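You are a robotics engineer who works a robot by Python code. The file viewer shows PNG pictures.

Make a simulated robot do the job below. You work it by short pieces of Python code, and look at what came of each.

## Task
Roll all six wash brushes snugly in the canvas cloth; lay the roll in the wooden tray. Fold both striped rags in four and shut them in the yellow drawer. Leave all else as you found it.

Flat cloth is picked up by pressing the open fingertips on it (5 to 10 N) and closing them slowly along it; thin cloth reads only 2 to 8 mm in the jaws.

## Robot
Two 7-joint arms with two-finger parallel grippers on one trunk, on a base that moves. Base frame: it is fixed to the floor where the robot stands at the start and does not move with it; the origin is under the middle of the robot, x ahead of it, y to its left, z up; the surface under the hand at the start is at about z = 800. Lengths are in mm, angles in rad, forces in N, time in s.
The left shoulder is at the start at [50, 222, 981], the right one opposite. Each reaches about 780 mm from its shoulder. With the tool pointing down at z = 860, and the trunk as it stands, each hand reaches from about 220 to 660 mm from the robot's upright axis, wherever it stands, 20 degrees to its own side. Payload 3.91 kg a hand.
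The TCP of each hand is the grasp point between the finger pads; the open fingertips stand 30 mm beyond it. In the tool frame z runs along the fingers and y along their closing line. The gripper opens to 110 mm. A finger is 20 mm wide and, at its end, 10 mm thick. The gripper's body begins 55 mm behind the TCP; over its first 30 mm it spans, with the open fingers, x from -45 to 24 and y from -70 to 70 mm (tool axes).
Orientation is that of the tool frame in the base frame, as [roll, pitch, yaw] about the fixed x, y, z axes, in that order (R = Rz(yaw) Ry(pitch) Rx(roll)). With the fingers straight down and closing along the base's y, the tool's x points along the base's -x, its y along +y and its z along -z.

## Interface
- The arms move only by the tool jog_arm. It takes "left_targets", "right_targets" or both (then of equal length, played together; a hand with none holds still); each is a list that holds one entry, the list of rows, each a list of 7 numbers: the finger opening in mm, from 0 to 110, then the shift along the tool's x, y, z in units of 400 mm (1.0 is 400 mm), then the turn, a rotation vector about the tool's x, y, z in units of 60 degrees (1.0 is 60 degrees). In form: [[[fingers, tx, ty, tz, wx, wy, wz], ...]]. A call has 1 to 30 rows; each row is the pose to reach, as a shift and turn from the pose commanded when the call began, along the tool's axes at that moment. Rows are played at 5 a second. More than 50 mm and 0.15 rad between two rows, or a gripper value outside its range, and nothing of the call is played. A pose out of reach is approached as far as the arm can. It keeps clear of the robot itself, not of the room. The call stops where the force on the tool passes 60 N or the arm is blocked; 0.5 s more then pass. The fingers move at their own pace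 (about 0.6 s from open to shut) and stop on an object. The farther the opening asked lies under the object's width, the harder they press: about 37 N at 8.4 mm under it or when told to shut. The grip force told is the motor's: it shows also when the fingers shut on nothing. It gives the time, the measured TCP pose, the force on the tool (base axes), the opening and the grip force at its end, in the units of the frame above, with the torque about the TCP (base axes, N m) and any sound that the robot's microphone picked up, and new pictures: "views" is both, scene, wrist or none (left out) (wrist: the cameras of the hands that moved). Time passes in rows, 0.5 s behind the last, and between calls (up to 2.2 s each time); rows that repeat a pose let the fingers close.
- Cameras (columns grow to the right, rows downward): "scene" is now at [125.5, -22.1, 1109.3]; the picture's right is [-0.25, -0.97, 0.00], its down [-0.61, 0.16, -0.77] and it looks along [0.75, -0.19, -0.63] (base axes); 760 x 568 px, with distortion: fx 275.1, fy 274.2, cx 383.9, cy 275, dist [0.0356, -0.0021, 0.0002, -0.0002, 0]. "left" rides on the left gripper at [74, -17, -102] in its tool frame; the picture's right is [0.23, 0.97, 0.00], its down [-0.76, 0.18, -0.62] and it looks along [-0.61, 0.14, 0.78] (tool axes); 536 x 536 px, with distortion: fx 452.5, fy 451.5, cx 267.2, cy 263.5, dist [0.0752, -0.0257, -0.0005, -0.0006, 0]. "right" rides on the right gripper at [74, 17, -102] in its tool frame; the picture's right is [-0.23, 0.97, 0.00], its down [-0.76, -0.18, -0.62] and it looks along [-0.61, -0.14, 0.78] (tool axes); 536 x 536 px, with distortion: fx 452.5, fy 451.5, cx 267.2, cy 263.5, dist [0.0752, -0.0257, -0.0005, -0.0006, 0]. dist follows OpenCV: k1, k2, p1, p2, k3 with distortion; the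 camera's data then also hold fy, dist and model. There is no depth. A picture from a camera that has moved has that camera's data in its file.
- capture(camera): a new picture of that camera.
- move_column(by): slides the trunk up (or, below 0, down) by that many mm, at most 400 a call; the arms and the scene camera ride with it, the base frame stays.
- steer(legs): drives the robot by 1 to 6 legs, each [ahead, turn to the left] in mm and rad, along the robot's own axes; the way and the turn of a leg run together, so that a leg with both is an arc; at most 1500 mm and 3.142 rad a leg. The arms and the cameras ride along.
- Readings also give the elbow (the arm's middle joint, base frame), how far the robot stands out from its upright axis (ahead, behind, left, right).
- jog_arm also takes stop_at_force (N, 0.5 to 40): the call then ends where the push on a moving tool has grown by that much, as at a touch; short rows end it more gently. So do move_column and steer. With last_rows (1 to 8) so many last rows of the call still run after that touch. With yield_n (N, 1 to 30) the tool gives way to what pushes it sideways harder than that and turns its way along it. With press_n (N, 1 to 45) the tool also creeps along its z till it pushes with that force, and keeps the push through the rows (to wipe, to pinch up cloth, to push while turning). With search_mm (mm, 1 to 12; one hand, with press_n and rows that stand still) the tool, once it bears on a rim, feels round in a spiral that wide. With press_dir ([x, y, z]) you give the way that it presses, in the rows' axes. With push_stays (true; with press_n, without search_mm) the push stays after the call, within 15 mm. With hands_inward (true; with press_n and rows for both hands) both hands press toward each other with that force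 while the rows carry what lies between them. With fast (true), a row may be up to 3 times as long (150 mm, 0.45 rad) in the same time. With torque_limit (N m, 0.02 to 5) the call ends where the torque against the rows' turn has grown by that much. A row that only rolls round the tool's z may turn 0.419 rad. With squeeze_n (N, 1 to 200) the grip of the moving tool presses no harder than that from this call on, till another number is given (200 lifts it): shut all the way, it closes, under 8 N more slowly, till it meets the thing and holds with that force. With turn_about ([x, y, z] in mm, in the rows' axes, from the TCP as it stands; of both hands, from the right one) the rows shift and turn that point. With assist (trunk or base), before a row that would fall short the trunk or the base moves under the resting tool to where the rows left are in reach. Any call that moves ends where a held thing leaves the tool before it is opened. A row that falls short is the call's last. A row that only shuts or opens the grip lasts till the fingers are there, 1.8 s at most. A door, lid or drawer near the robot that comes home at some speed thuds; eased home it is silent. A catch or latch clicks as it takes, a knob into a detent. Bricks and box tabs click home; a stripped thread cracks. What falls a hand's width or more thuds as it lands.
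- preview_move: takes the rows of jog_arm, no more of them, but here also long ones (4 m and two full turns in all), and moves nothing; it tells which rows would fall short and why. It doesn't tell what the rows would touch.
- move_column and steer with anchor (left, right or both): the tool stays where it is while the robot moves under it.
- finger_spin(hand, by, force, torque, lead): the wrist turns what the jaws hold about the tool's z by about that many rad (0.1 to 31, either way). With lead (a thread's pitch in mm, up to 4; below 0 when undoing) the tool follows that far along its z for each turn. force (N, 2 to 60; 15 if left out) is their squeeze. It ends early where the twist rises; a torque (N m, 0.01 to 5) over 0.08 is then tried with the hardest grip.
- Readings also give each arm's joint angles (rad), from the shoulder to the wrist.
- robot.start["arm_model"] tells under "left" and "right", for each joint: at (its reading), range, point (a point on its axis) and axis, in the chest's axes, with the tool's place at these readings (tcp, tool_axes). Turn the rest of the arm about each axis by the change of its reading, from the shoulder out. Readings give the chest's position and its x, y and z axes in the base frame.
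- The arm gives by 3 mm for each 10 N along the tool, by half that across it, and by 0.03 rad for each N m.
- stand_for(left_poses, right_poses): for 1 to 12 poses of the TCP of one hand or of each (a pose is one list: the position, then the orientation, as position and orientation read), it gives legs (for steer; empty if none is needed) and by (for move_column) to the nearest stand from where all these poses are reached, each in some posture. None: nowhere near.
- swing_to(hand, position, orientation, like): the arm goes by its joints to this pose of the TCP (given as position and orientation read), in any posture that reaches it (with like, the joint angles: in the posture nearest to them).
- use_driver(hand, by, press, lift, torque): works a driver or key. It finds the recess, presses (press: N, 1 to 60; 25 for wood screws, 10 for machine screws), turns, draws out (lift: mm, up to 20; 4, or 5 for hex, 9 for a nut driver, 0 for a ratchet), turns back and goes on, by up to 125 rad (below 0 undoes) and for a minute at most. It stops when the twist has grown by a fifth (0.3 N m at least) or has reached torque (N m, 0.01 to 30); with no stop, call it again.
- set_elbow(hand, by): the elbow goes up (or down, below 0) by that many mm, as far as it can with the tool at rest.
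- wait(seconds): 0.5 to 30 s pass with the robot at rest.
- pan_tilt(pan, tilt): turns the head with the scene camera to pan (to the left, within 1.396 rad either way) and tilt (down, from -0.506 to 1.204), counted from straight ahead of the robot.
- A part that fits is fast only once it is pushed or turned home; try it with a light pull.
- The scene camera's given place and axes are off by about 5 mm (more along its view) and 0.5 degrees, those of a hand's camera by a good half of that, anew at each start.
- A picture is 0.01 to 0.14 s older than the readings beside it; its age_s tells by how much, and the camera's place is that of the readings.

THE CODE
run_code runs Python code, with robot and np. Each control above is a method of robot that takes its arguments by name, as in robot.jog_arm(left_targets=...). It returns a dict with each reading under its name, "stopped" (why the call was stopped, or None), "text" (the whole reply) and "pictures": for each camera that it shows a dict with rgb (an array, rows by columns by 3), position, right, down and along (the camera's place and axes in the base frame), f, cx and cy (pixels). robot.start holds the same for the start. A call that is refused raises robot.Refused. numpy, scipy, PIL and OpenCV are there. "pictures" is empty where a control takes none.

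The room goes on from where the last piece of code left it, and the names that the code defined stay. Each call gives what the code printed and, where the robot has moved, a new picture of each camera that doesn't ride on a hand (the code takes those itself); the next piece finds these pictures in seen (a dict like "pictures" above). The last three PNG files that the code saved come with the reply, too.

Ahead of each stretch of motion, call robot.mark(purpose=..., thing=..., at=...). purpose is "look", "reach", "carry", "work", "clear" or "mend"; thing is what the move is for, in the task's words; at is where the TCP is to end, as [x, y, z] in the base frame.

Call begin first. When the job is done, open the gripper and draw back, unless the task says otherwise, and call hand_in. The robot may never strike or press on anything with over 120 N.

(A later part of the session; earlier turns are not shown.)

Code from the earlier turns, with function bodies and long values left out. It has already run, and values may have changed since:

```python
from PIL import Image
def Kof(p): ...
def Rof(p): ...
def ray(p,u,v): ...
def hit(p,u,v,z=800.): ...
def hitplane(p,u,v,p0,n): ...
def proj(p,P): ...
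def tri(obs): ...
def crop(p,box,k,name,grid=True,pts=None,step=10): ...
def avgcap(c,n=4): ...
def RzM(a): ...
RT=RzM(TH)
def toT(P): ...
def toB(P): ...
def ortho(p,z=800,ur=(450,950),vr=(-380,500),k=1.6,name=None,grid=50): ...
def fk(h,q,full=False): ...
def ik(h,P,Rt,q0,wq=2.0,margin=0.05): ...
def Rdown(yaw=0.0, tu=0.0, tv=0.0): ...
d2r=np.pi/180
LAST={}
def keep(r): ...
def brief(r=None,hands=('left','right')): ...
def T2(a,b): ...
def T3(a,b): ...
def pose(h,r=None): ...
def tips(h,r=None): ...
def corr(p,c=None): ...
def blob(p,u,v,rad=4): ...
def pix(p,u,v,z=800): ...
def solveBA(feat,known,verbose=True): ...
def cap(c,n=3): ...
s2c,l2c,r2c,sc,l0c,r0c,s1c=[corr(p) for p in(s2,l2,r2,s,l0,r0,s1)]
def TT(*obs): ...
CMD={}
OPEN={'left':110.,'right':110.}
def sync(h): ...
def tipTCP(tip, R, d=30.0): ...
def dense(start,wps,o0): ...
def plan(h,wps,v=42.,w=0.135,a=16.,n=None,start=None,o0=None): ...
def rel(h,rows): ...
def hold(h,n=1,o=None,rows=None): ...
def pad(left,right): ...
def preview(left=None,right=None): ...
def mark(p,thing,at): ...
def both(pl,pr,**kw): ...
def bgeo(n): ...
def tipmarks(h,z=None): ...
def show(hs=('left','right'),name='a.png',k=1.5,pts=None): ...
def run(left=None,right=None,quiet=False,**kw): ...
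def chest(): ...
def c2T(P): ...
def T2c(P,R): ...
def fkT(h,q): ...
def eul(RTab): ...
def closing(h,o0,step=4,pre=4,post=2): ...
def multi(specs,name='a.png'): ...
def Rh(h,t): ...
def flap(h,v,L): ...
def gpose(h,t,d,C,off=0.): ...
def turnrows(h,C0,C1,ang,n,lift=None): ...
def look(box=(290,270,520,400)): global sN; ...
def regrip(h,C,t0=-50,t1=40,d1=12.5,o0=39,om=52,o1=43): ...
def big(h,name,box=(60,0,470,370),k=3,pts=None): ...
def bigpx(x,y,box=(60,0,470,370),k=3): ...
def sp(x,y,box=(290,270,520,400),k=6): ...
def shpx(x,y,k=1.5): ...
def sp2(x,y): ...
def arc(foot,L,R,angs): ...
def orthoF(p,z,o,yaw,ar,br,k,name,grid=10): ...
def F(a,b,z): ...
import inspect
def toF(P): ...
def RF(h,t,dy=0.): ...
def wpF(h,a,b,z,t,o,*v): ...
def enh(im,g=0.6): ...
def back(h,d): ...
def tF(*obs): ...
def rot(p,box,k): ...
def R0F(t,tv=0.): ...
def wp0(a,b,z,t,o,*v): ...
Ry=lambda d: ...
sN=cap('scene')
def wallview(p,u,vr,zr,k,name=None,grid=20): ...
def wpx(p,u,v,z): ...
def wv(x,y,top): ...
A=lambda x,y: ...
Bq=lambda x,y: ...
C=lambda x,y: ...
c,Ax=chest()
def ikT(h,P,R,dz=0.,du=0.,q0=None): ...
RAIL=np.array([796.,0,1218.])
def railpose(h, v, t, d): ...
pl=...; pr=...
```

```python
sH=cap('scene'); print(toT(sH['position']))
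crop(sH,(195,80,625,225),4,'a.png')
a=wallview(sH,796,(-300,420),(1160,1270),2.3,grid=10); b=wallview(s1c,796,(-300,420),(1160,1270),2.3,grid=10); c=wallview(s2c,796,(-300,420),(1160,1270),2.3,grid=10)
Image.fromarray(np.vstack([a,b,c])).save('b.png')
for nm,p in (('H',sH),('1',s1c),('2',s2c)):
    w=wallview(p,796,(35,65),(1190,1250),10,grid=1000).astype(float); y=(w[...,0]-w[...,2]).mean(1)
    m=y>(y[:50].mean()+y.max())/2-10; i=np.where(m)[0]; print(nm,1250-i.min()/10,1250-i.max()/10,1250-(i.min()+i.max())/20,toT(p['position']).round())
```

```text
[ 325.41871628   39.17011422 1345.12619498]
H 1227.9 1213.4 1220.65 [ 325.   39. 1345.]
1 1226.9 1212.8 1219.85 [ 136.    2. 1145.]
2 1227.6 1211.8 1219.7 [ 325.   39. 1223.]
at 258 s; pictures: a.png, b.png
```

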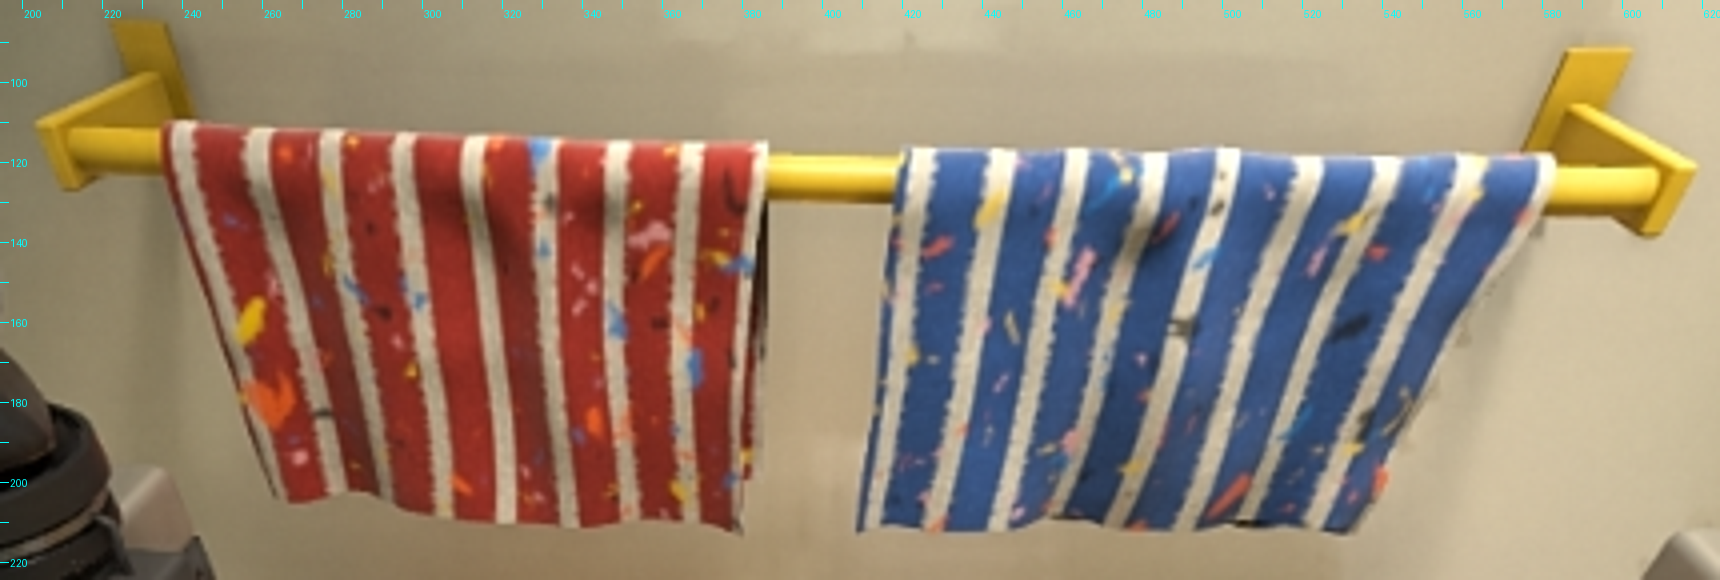

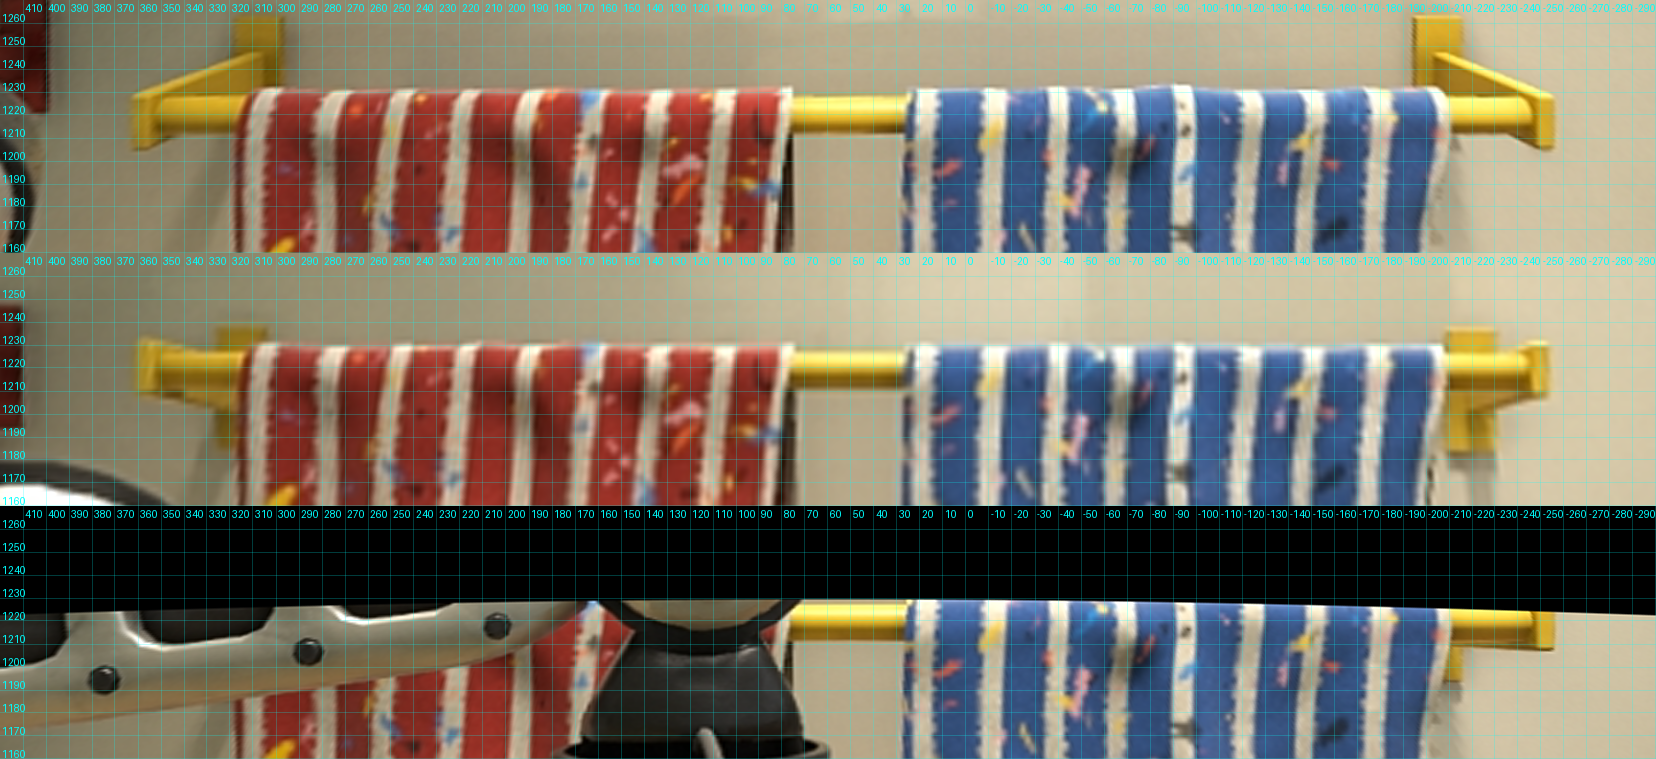

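```python
RAIL=np.array([797.,0,1220.])
pl,pr=both([((610,150,1190),Rh('left',12),46),((690,15,1310),Rh('left',28),46),(*railpose('left',4,30,-32),46)],
           [((625,-225,1190),Rdown(55*d2r,12*d2r),46),((690,-188,1310),Rh('right',28),46),(*railpose('right',-187,30,-32),46)])
preview(left=pl,right=pr)
run(left=pl,right=pr)
show(pts=np.array([[797,v,1220.] for v in (-250,-230,-210,-187,-150,-100,-50,4,27,50,78)]))
```

```text
18 rows: every row is in reach
t 262.1 stopped None base [205.0, -13.5, -0.263] chest z 1222.0 {}
  left T [ 768.3    4.5 1273.3] w 45.9 gf 0.1 F [1.1 0.1 1.5] q [ 2.01 -0.04 -1.51  0.92  1.46 -1.58 -0.6 ]
  right T [ 765.9 -186.8 1274.7] w 47.4 gf 0.1 F [-0.6  0.7  2. ] q [ 1.95  0.68 -1.42  1.39  1.45 -1.61 -0.88]
at 262 s; pictures: scene, a.png
```

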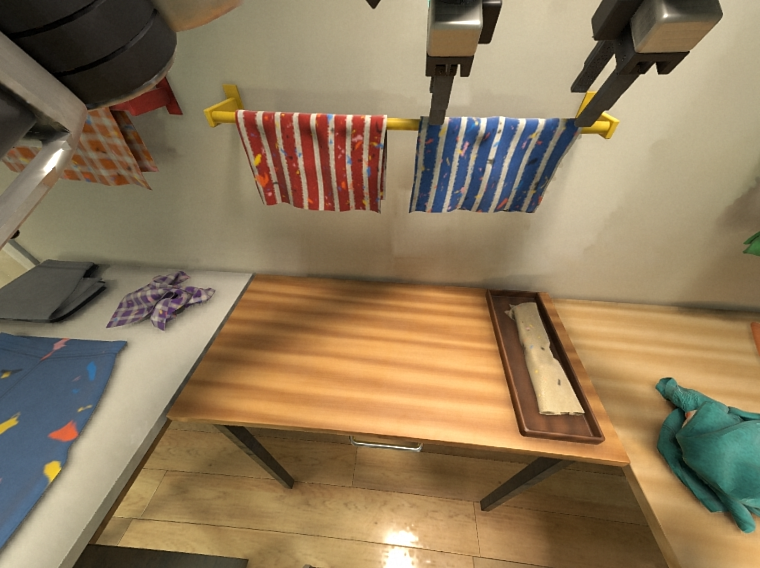

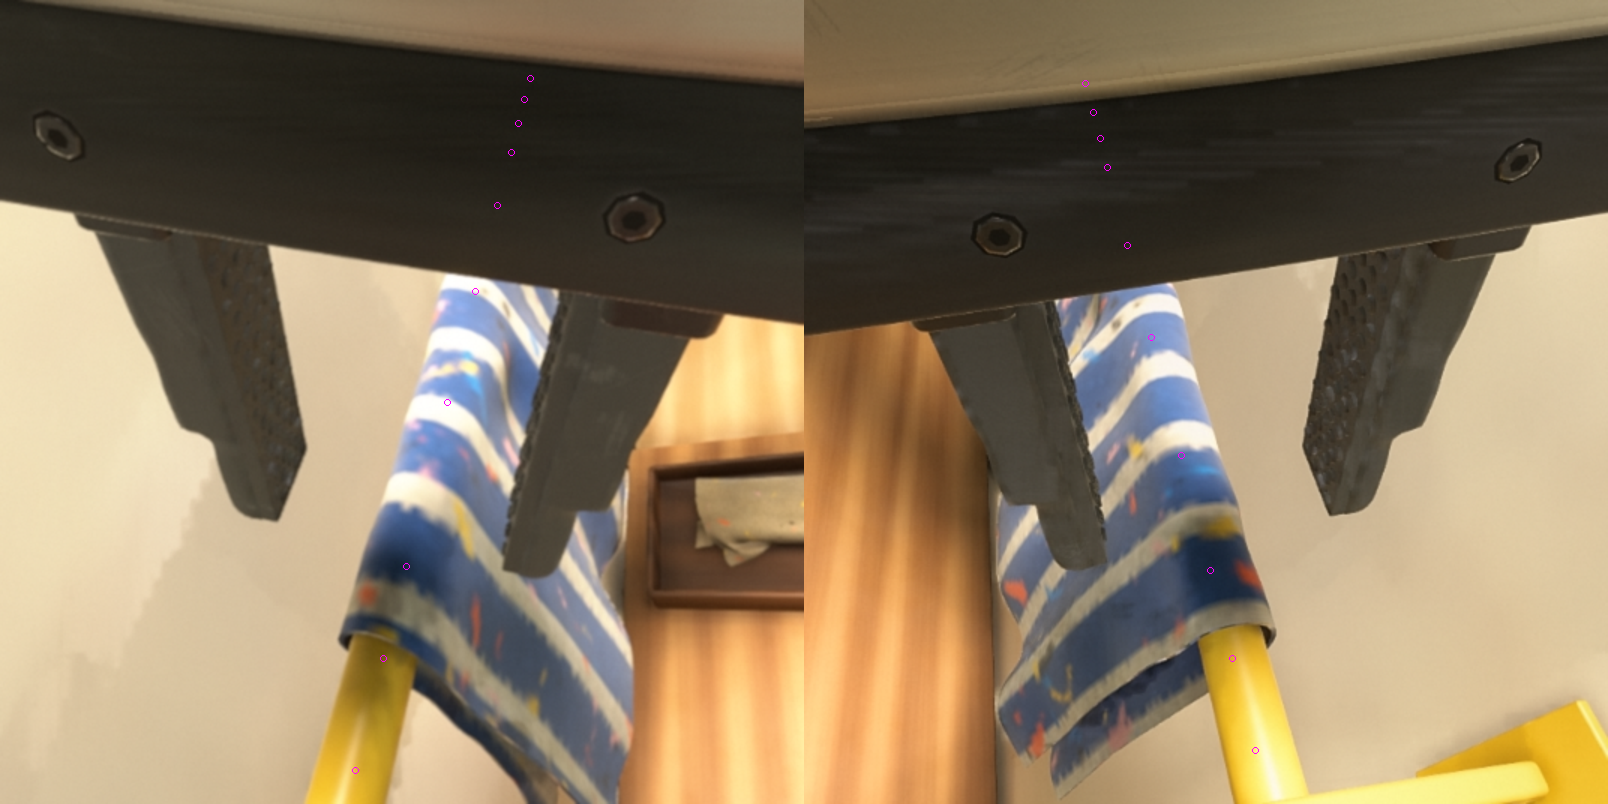

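```python
sync('left'); sync('right')
pl,pr=both([(*railpose('left',4,30,7),46)],[(*railpose('right',-187,30,7),46)],v=14)
run(left=pl,right=pr,quiet=True)
run(left=hold('left',1,0),right=hold('right',1,0),squeeze_n=10)
show()
```

```text
t 265.7 stopped None base [205.0, -13.5, -0.263] chest z 1222.0 {}
  left T [ 785.4    4.  1240.6] w 19.2 gf 9.2 F [ 1.9 -0.   2. ] q [ 1.94 -0.03 -1.53  0.94  1.41 -1.52 -0.6 ]
  right T [ 785.8 -187.3 1240.1] w 19.5 gf 6.7 F [-0.3 -0.2  1.9] q [ 1.88  0.68 -1.44  1.37  1.41 -1.53 -0.89]
at 266 s; pictures: scene, a.png
```

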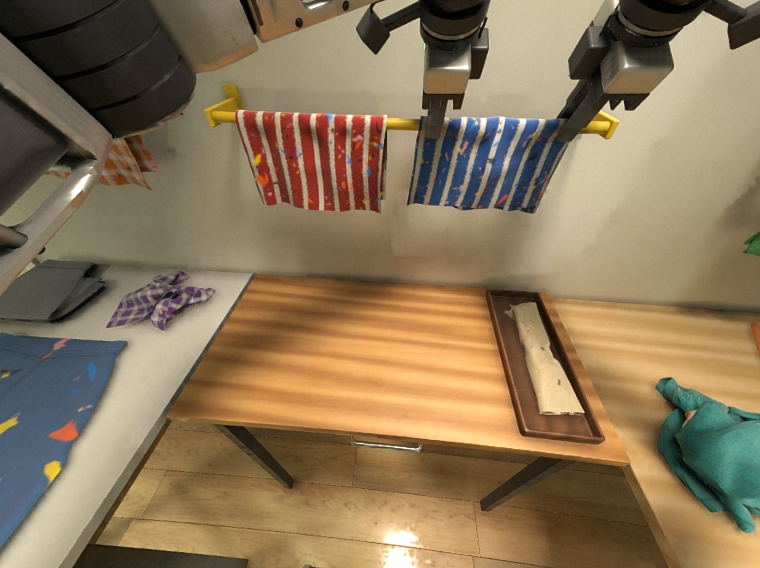

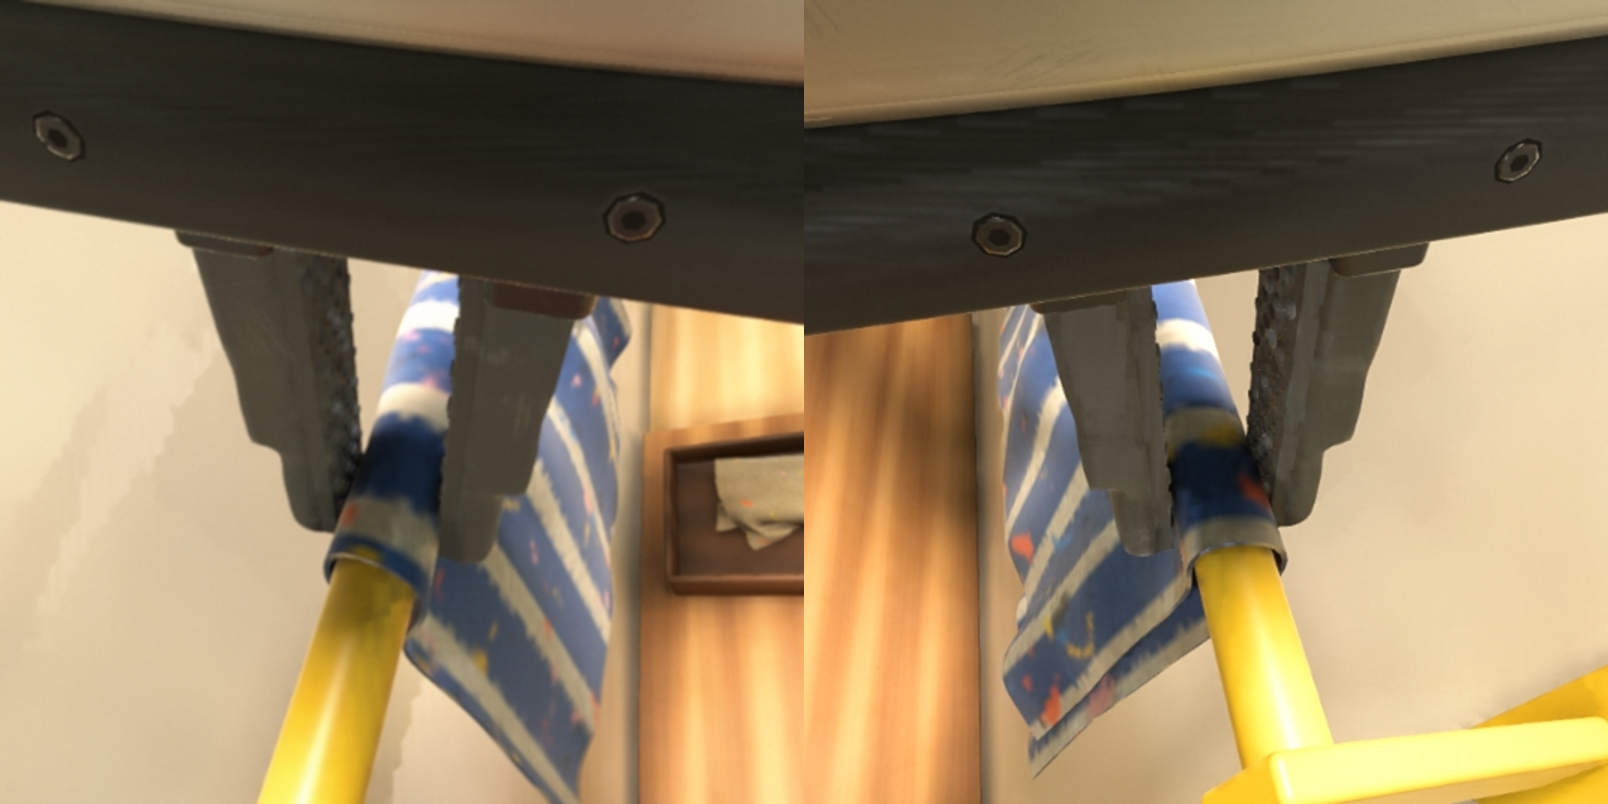

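```python
pl,pr=both([(*railpose('left',4,30,-17),0)],[(*railpose('right',-187,30,-17),0)],v=3.5)
mark('work','blue striped rag',pl[-1][0])
run(left=pl,right=pr)
show()
```

```text
resync left 1.2 0.007
  resync right 0.8 0.005
  >> ['stopped in row 7 (left hand): the held thing left the tool; the commanded pose is now the measured one']
t 267.8 stopped stopped in row 7 (left hand): the held thing left the tool; the commanded pose is now the measured one base [205.0, -13.5, -0.263] chest z 1222.0 {}
  left T [ 772.8    3.8 1261.7] w 0.0 gf 9.1 F [ 3.5  0.  -0.2] q [ 1.98 -0.03 -1.5   0.95  1.43 -1.56 -0.59]
  right T [ 773.  -187.5 1260.9] w 0.0 gf 21.7 F [-0.5  0.2 -0.2] q [ 1.91  0.68 -1.41  1.39  1.43 -1.58 -0.88]
at 268 s; pictures: scene, a.png
```

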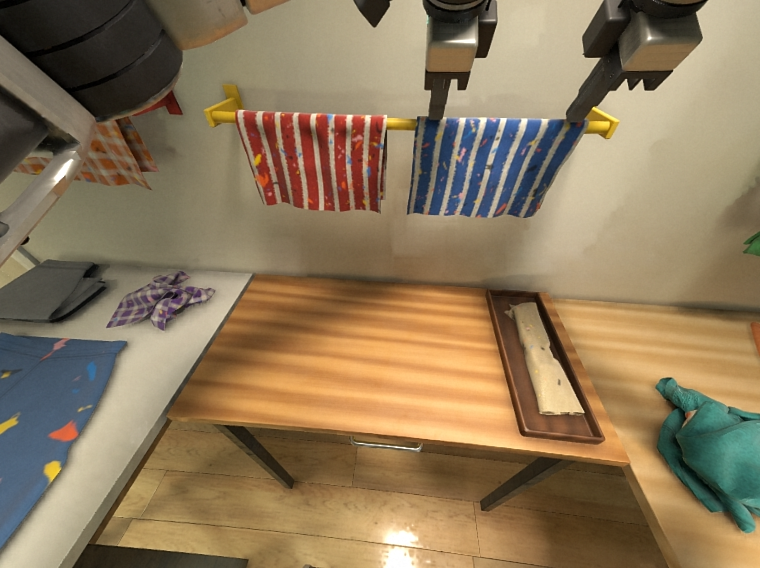

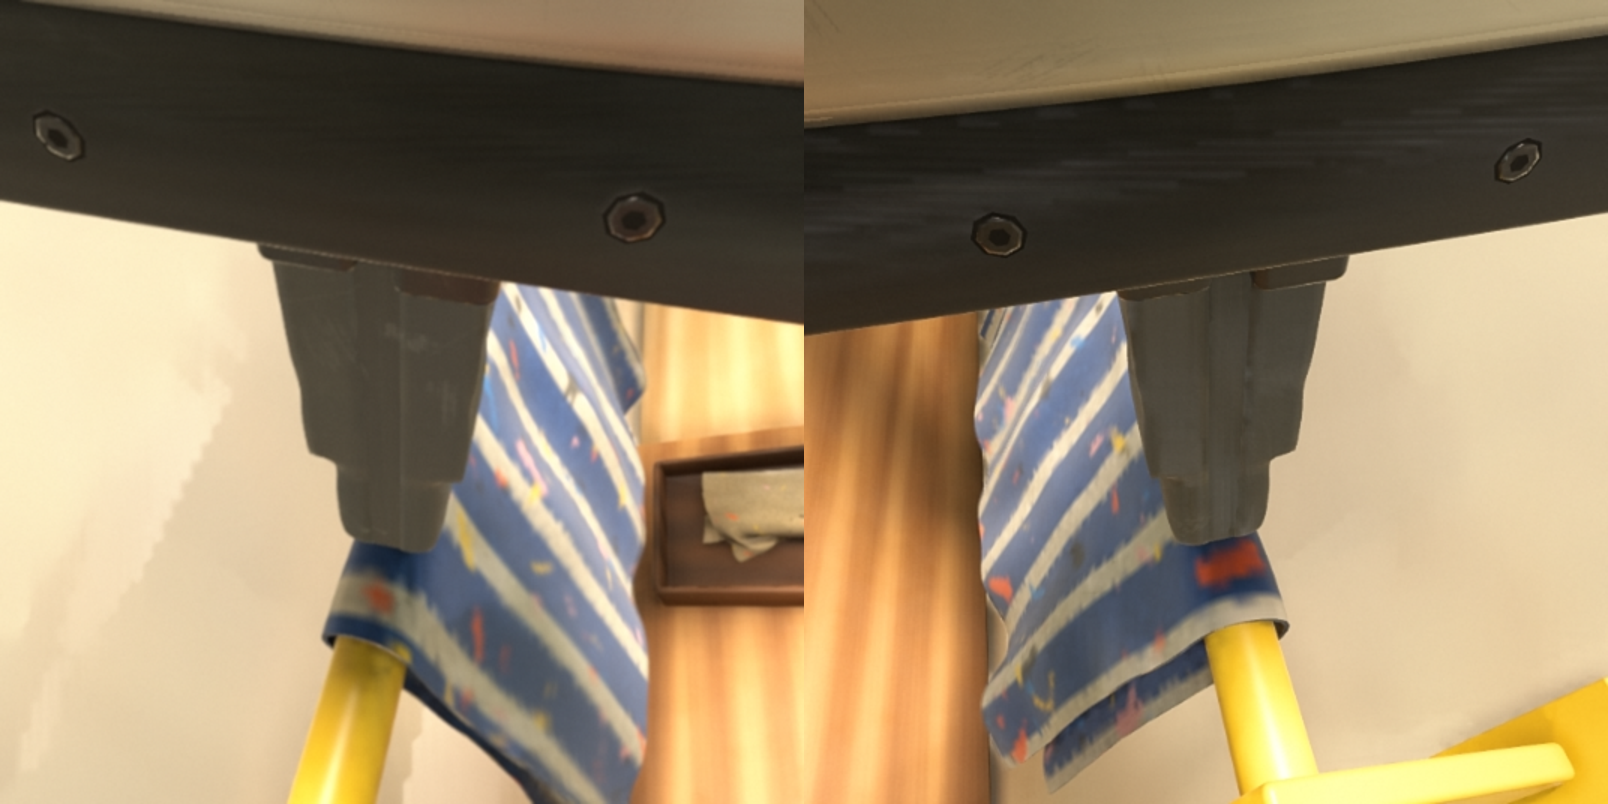

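```python
mark('mend','blue striped rag',railpose('left',4,30,9)[0])
run(left=hold('left',1,36),right=hold('right',1,36),squeeze_n=200,quiet=True)
pl,pr=both([(*railpose('left',4,30,9),36)],[(*railpose('right',-187,30,9),36)],v=14)
run(left=pl,right=pr,quiet=True)
run(left=hold('left',1,0),right=hold('right',1,0))
pl,pr=both([(*railpose('left',4,30,-2),0)],[(*railpose('right',-187,30,-2),0)],v=3.5)
run(left=pl,right=pr)
show()
```

```text
t 270.3 stopped None base [205.1, -13.5, -0.263] chest z 1222.1 {}
  left T [ 786.4    4.5 1238.2] w 18.0 gf 36.8 F [2.5 0.2 2.9] q [ 1.93 -0.04 -1.52  0.92  1.4  -1.52 -0.61]
  right T [ 787.2 -186.8 1238.4] w 18.0 gf 36.7 F [ 0.5 -0.2  2.1] q [ 1.87  0.67 -1.42  1.37  1.4  -1.53 -0.89]
  resync left 8.9 0.015
  resync right 10.0 0.01
t 271.5 stopped None base [205.1, -13.5, -0.263] chest z 1221.8 {}
  left T [ 785.7    4.4 1240.1] w 17.7 gf 36.7 F [  3.1   1.1 -13.6] q [ 1.94 -0.04 -1.51  0.92  1.41 -1.54 -0.61]
  right T [ 786.9 -187.  1239.6] w 18.0 gf 37.2 F [ 6.4  0.9 -8. ] q [ 1.87  0.67 -1.42  1.37  1.41 -1.55 -0.89]
at 272 s; pictures: scene, a.png
```

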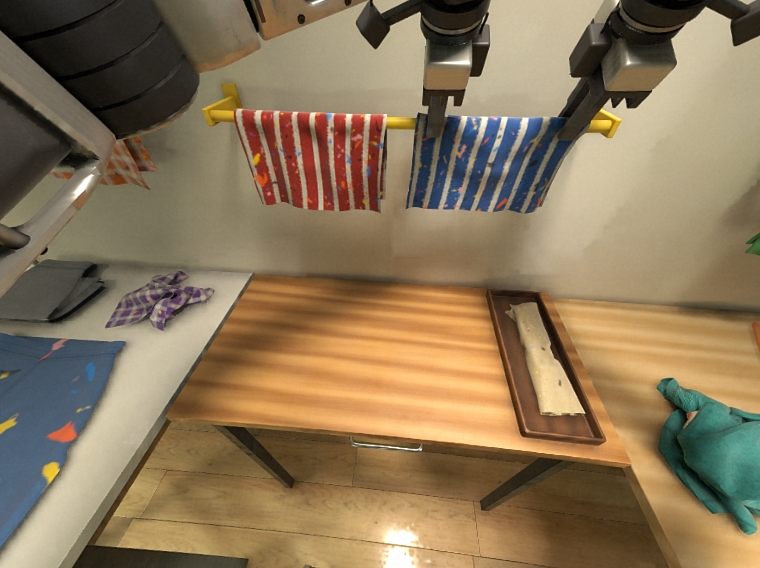

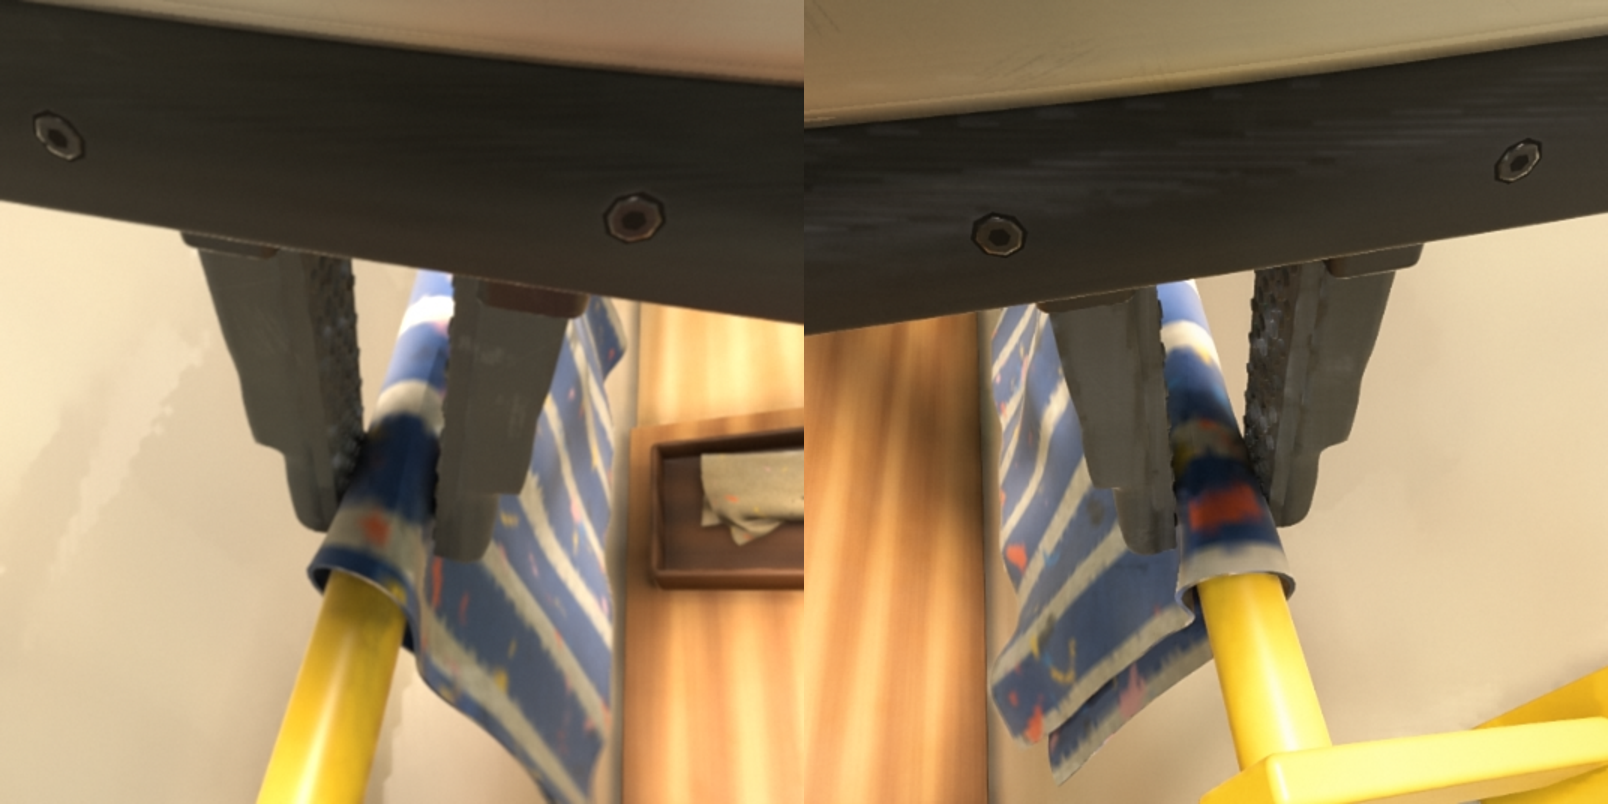

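```python
CMD['left']=railpose('left',4,30,-2); CMD['right']=railpose('right',-187,30,-2)
def run2(left=None,right=None,**kw):
    sv={h:(rows[-1][:2]) for h,rows in (('left',left),('right',right)) if rows}
    r=run(left=left,right=right,**kw)
    if not r['stopped']:
        for h in sv: CMD[h]=sv[h]
    for h in sv:
        P,R=pose(h); R=RT.T@R; tip=toT(P)+R[:,2]*30; print('  d',h,round(float((tip-RAIL)[[0,2]]@R[[0,2],2]),1))
    return r
run2(left=hold('left',2,0),right=hold('right',2,0),squeeze_n=4)
show()
```

```text
t 273.2 stopped None base [205.0, -13.5, -0.263] chest z 1222.1 {}
  left T [ 778.5    3.9 1251.6] w 12.4 gf 4.8 F [-1.4 -0.4  3.2] q [ 1.95 -0.03 -1.5   0.94  1.41 -1.54 -0.6 ]
  right T [ 779.  -186.6 1251.1] w 12.7 gf 4.9 F [-0.9  0.2  5.9] q [ 1.88  0.68 -1.41  1.38  1.4  -1.56 -0.89]
  d left -6.6
  d right -5.9
at 273 s; pictures: scene, a.png
```

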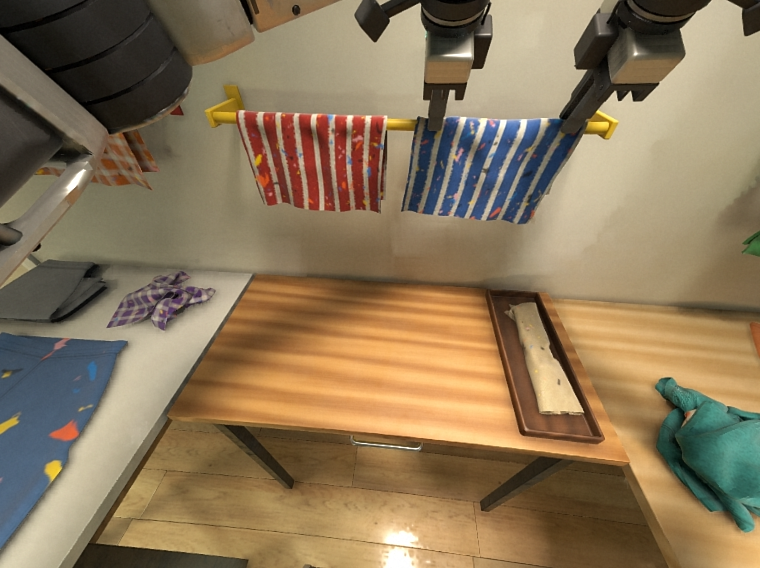

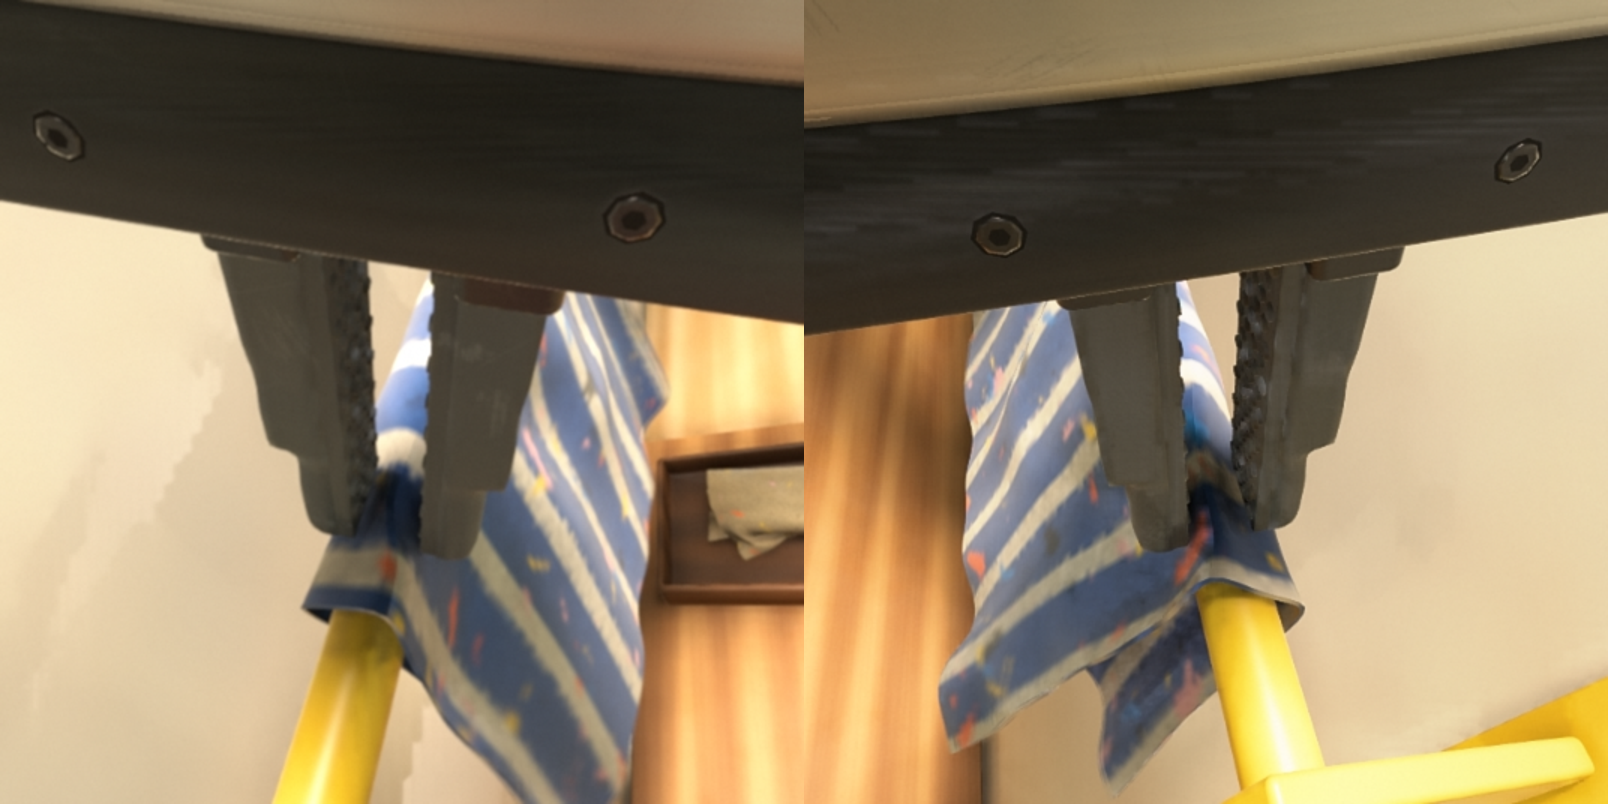

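```python
print(CMD, OPEN)
look((250,0,560,330))
```

```text
{'left': (array([ 781.        ,    4.        , 1247.71281292]), array([[-1.92296269e-16,  8.66025404e-01,  5.00000000e-01],
       [ 1.00000000e+00,  2.22044605e-16,  0.00000000e+00],
       [-1.11022302e-16,  5.00000000e-01, -8.66025404e-01]])), 'right': (array([ 781.        , -187.        , 1247.71281292]), array([[-1.92296269e-16, -8.66025404e-01,  5.00000000e-01],
       [-1.00000000e+00,  2.22044605e-16,  0.00000000e+00],
       [-1.11022302e-16, -5.00000000e-01, -8.66025404e-01]]))} {'left': 0, 'right': 0}
at 275 s; pictures: a.png, b.png
```

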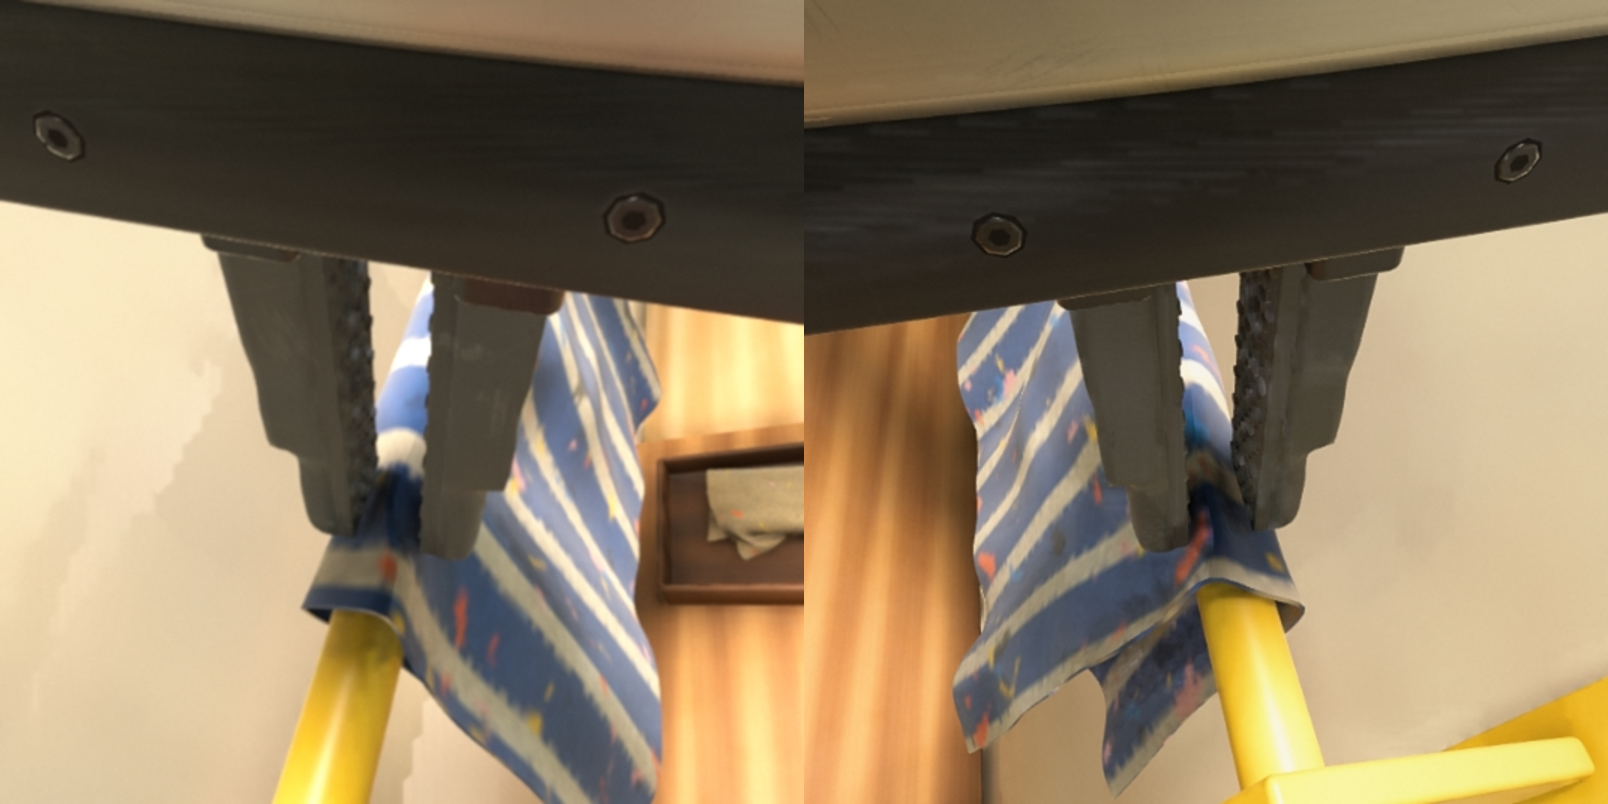

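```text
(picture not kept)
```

```python
sync('left'); sync('right')
mark('reach','blue striped rag',CMD['left'][0])
r=run2(left=hold('left',1,0),right=hold('right',1,0),squeeze_n=200)
look((380,60,620,260))
```

```text
t 275.7 stopped None base [205.0, -13.5, -0.263] chest z 1222.1 {}
  left T [ 777.9    3.9 1254. ] w 2.5 gf 5.2 F [-1.9 -0.3  6.9] q [ 1.95 -0.03 -1.5   0.94  1.41 -1.54 -0.6 ]
  right T [ 777.5 -186.7 1252.7] w 2.2 gf 36.8 F [-3.1  0.1  7.8] q [ 1.89  0.68 -1.41  1.38  1.41 -1.56 -0.89]
  d left -9.0
  d right -8.1
at 277 s; pictures: scene, a.png, b.png
```

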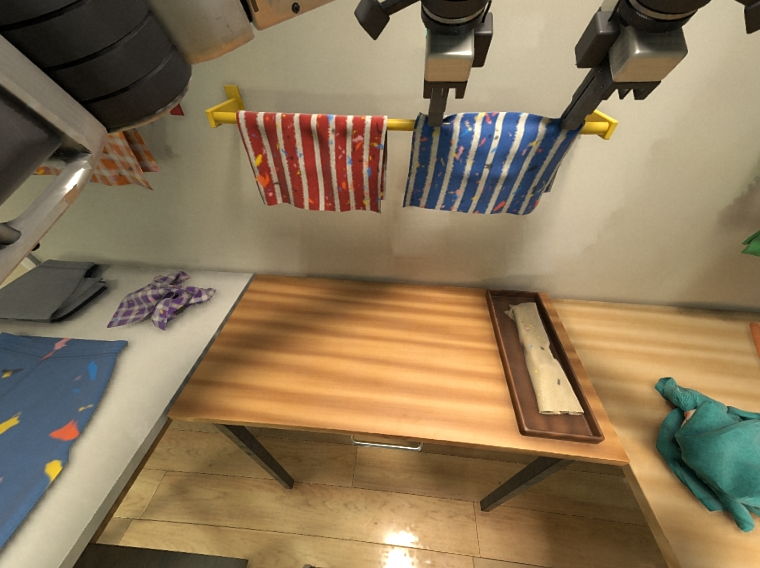

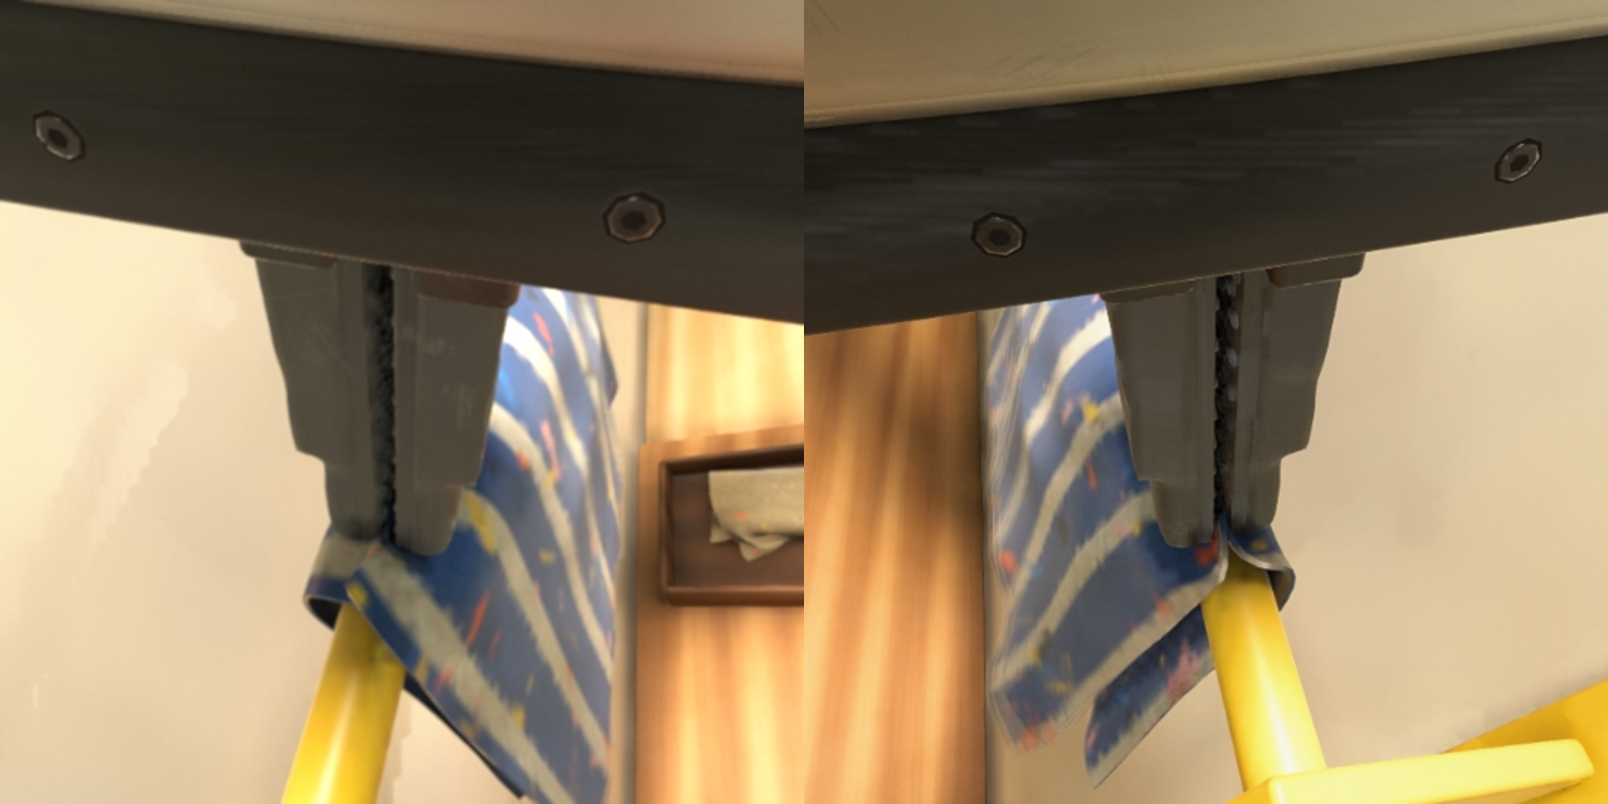

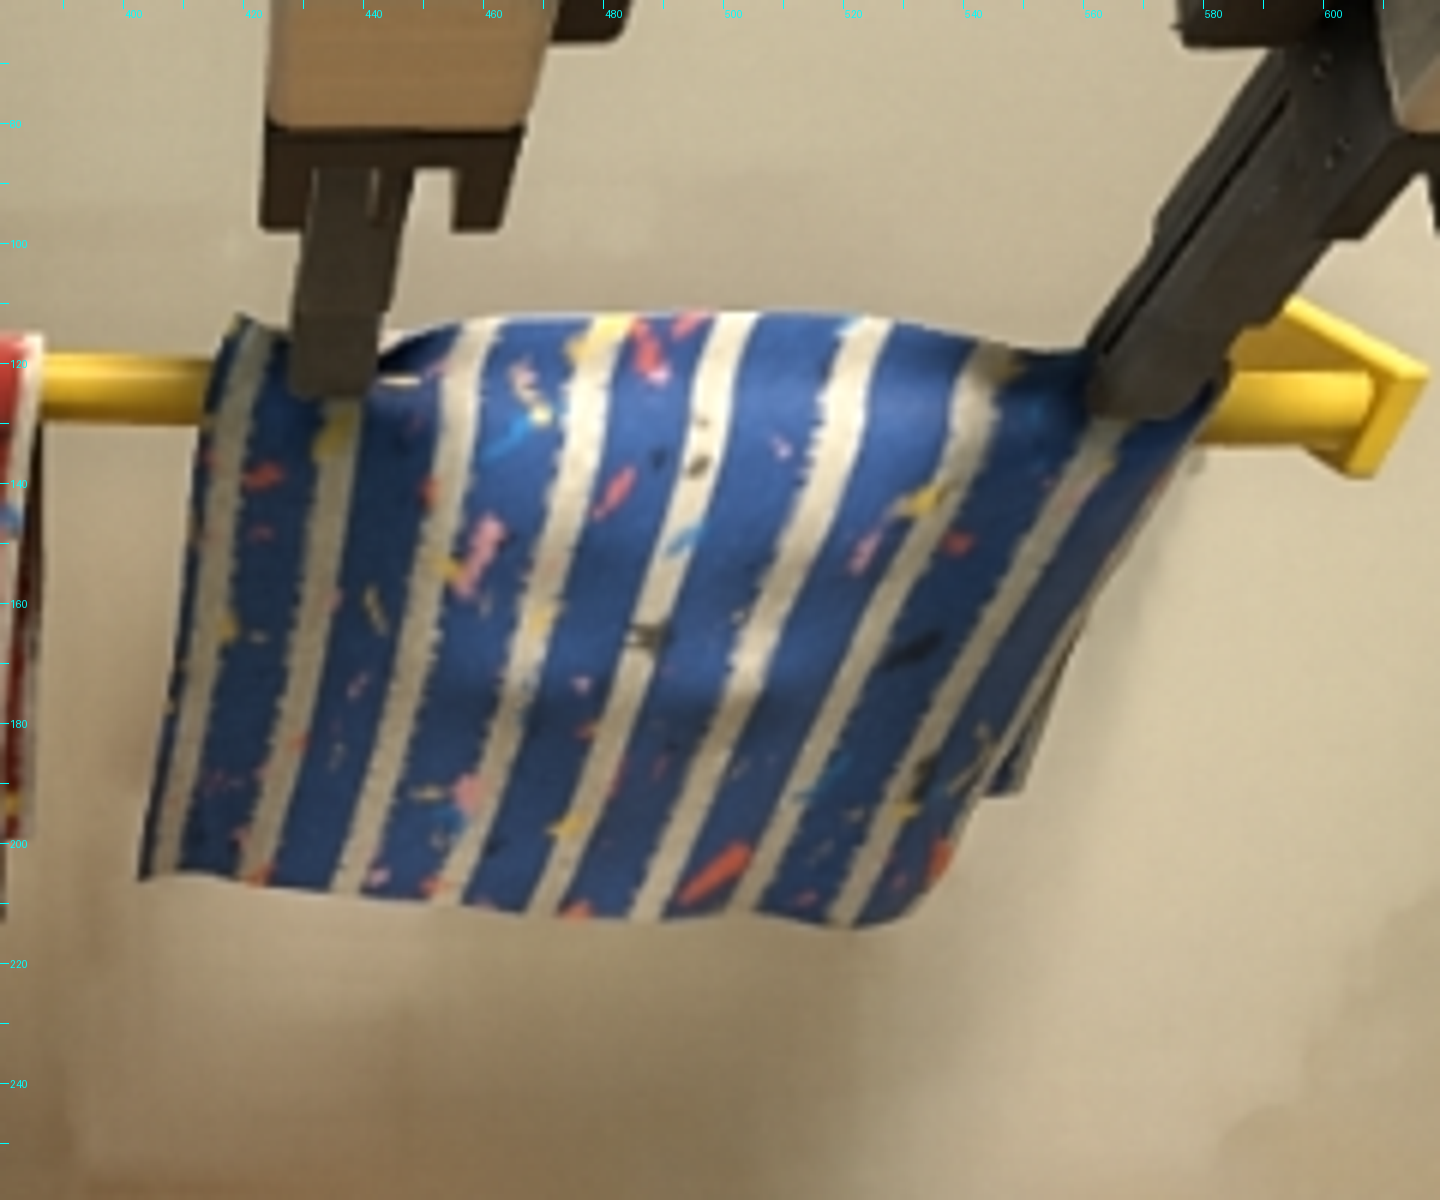

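```python
def tp(h,u,v,z,t):  # fingertip pose
    R=Rh(h,t); return (tipTCP(np.array([u,v,z],float),R),R)
def liftwp(h,v):
    return [(*tp(h,784,v,1248,30),0,12),(*tp(h,745,v,1280,28),0,25),(*tp(h,680,v,1285,22),0,30),(*tp(h,620,v,1250,14),0,30),(*tp(h,585,v,1170,8),0,35)]
L,R_=both(liftwp('left',4),liftwp('right',-187))
preview(L,R_)
for h,v in (('left',50),('right',-141)):
    for (u,z,t) in ((500,970,0),(560,900,-10),(650,812,-25),(650,812,0),(650,812,-40)):
        P,R=tp(h,u,v,z,t); print(h,u,z,t,ikT(h,P,R,0,0))
```

```text
13 rows: every row is in reach
left 500 970 0 (array([ 1.60120722,  0.31038563, -1.71514114,  2.07763836,  1.53281922,
       -1.43856422,  0.2015318 ]), np.float64(0.0), np.float64(0.0))
left 560 900 -10 (array([ 1.42177745,  0.28224158, -1.74368786,  1.6668895 ,  1.58193572,
       -1.40341686, -0.1846155 ]), np.float64(0.0), np.float64(0.0))
left 650 812 -25 (array([ 1.16037228, -0.14070439, -1.54562961,  0.4707915 ,  1.56604809,
       -1.60442085, -0.95450403]), np.float64(0.0), np.float64(0.0))
left 650 812 0 (array([ 1.26645294,  0.17297507, -1.78482818,  1.28247738,  1.34778577,
       -1.2394149 , -0.3867065 ]), np.float64(0.0), np.float64(0.0))
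left 650 812 -40 (array([ 1.1589624 , -0.27164981, -1.61803509,  0.13643555,  1.7325208 ,
       -1.76065129, -1.14450941]), np.float64(32.5), np.float64(0.067))
right 500 970 0 (array([ 1.53200368,  0.98296515, -1.66811097,  2.36267875,  1.46542529,
       -1.49536325, -0.19092803]), np.float64(0.0), np.float64(0.0))
right 560 900 -10 (array([ 1.38434753,  0.81627953, -1.70317499,  1.91355381,  1.51711752,
       -1.44223658, -0.47437867]), np.float64(0.0), np.float64(0.0))
right 650 812 -25 (array([ 1.17211157,  0.37662684, -1.58194543,  0.92805643,  1.59697619,
       -1.59682425, -1.02373618]), np.float64(0.0), np.float64(0.0))
right 650 812 0 (array([ 1.21768633,  0.65468577, -1.7008253 ,  1.53830755,  1.28909487,
       -1.22580384, -0.62417939]), np.float64(0.0), np.float64(0.0))
right 650 812 -40 (array([ 1.15525852, -0.0050338 , -1.60933717,  0.13683876,  1.64620822,
       -1.83147987, -1.42836944]), np.float64(8.2), np.float64(0.017))
at 278 s; pictures: scene
```

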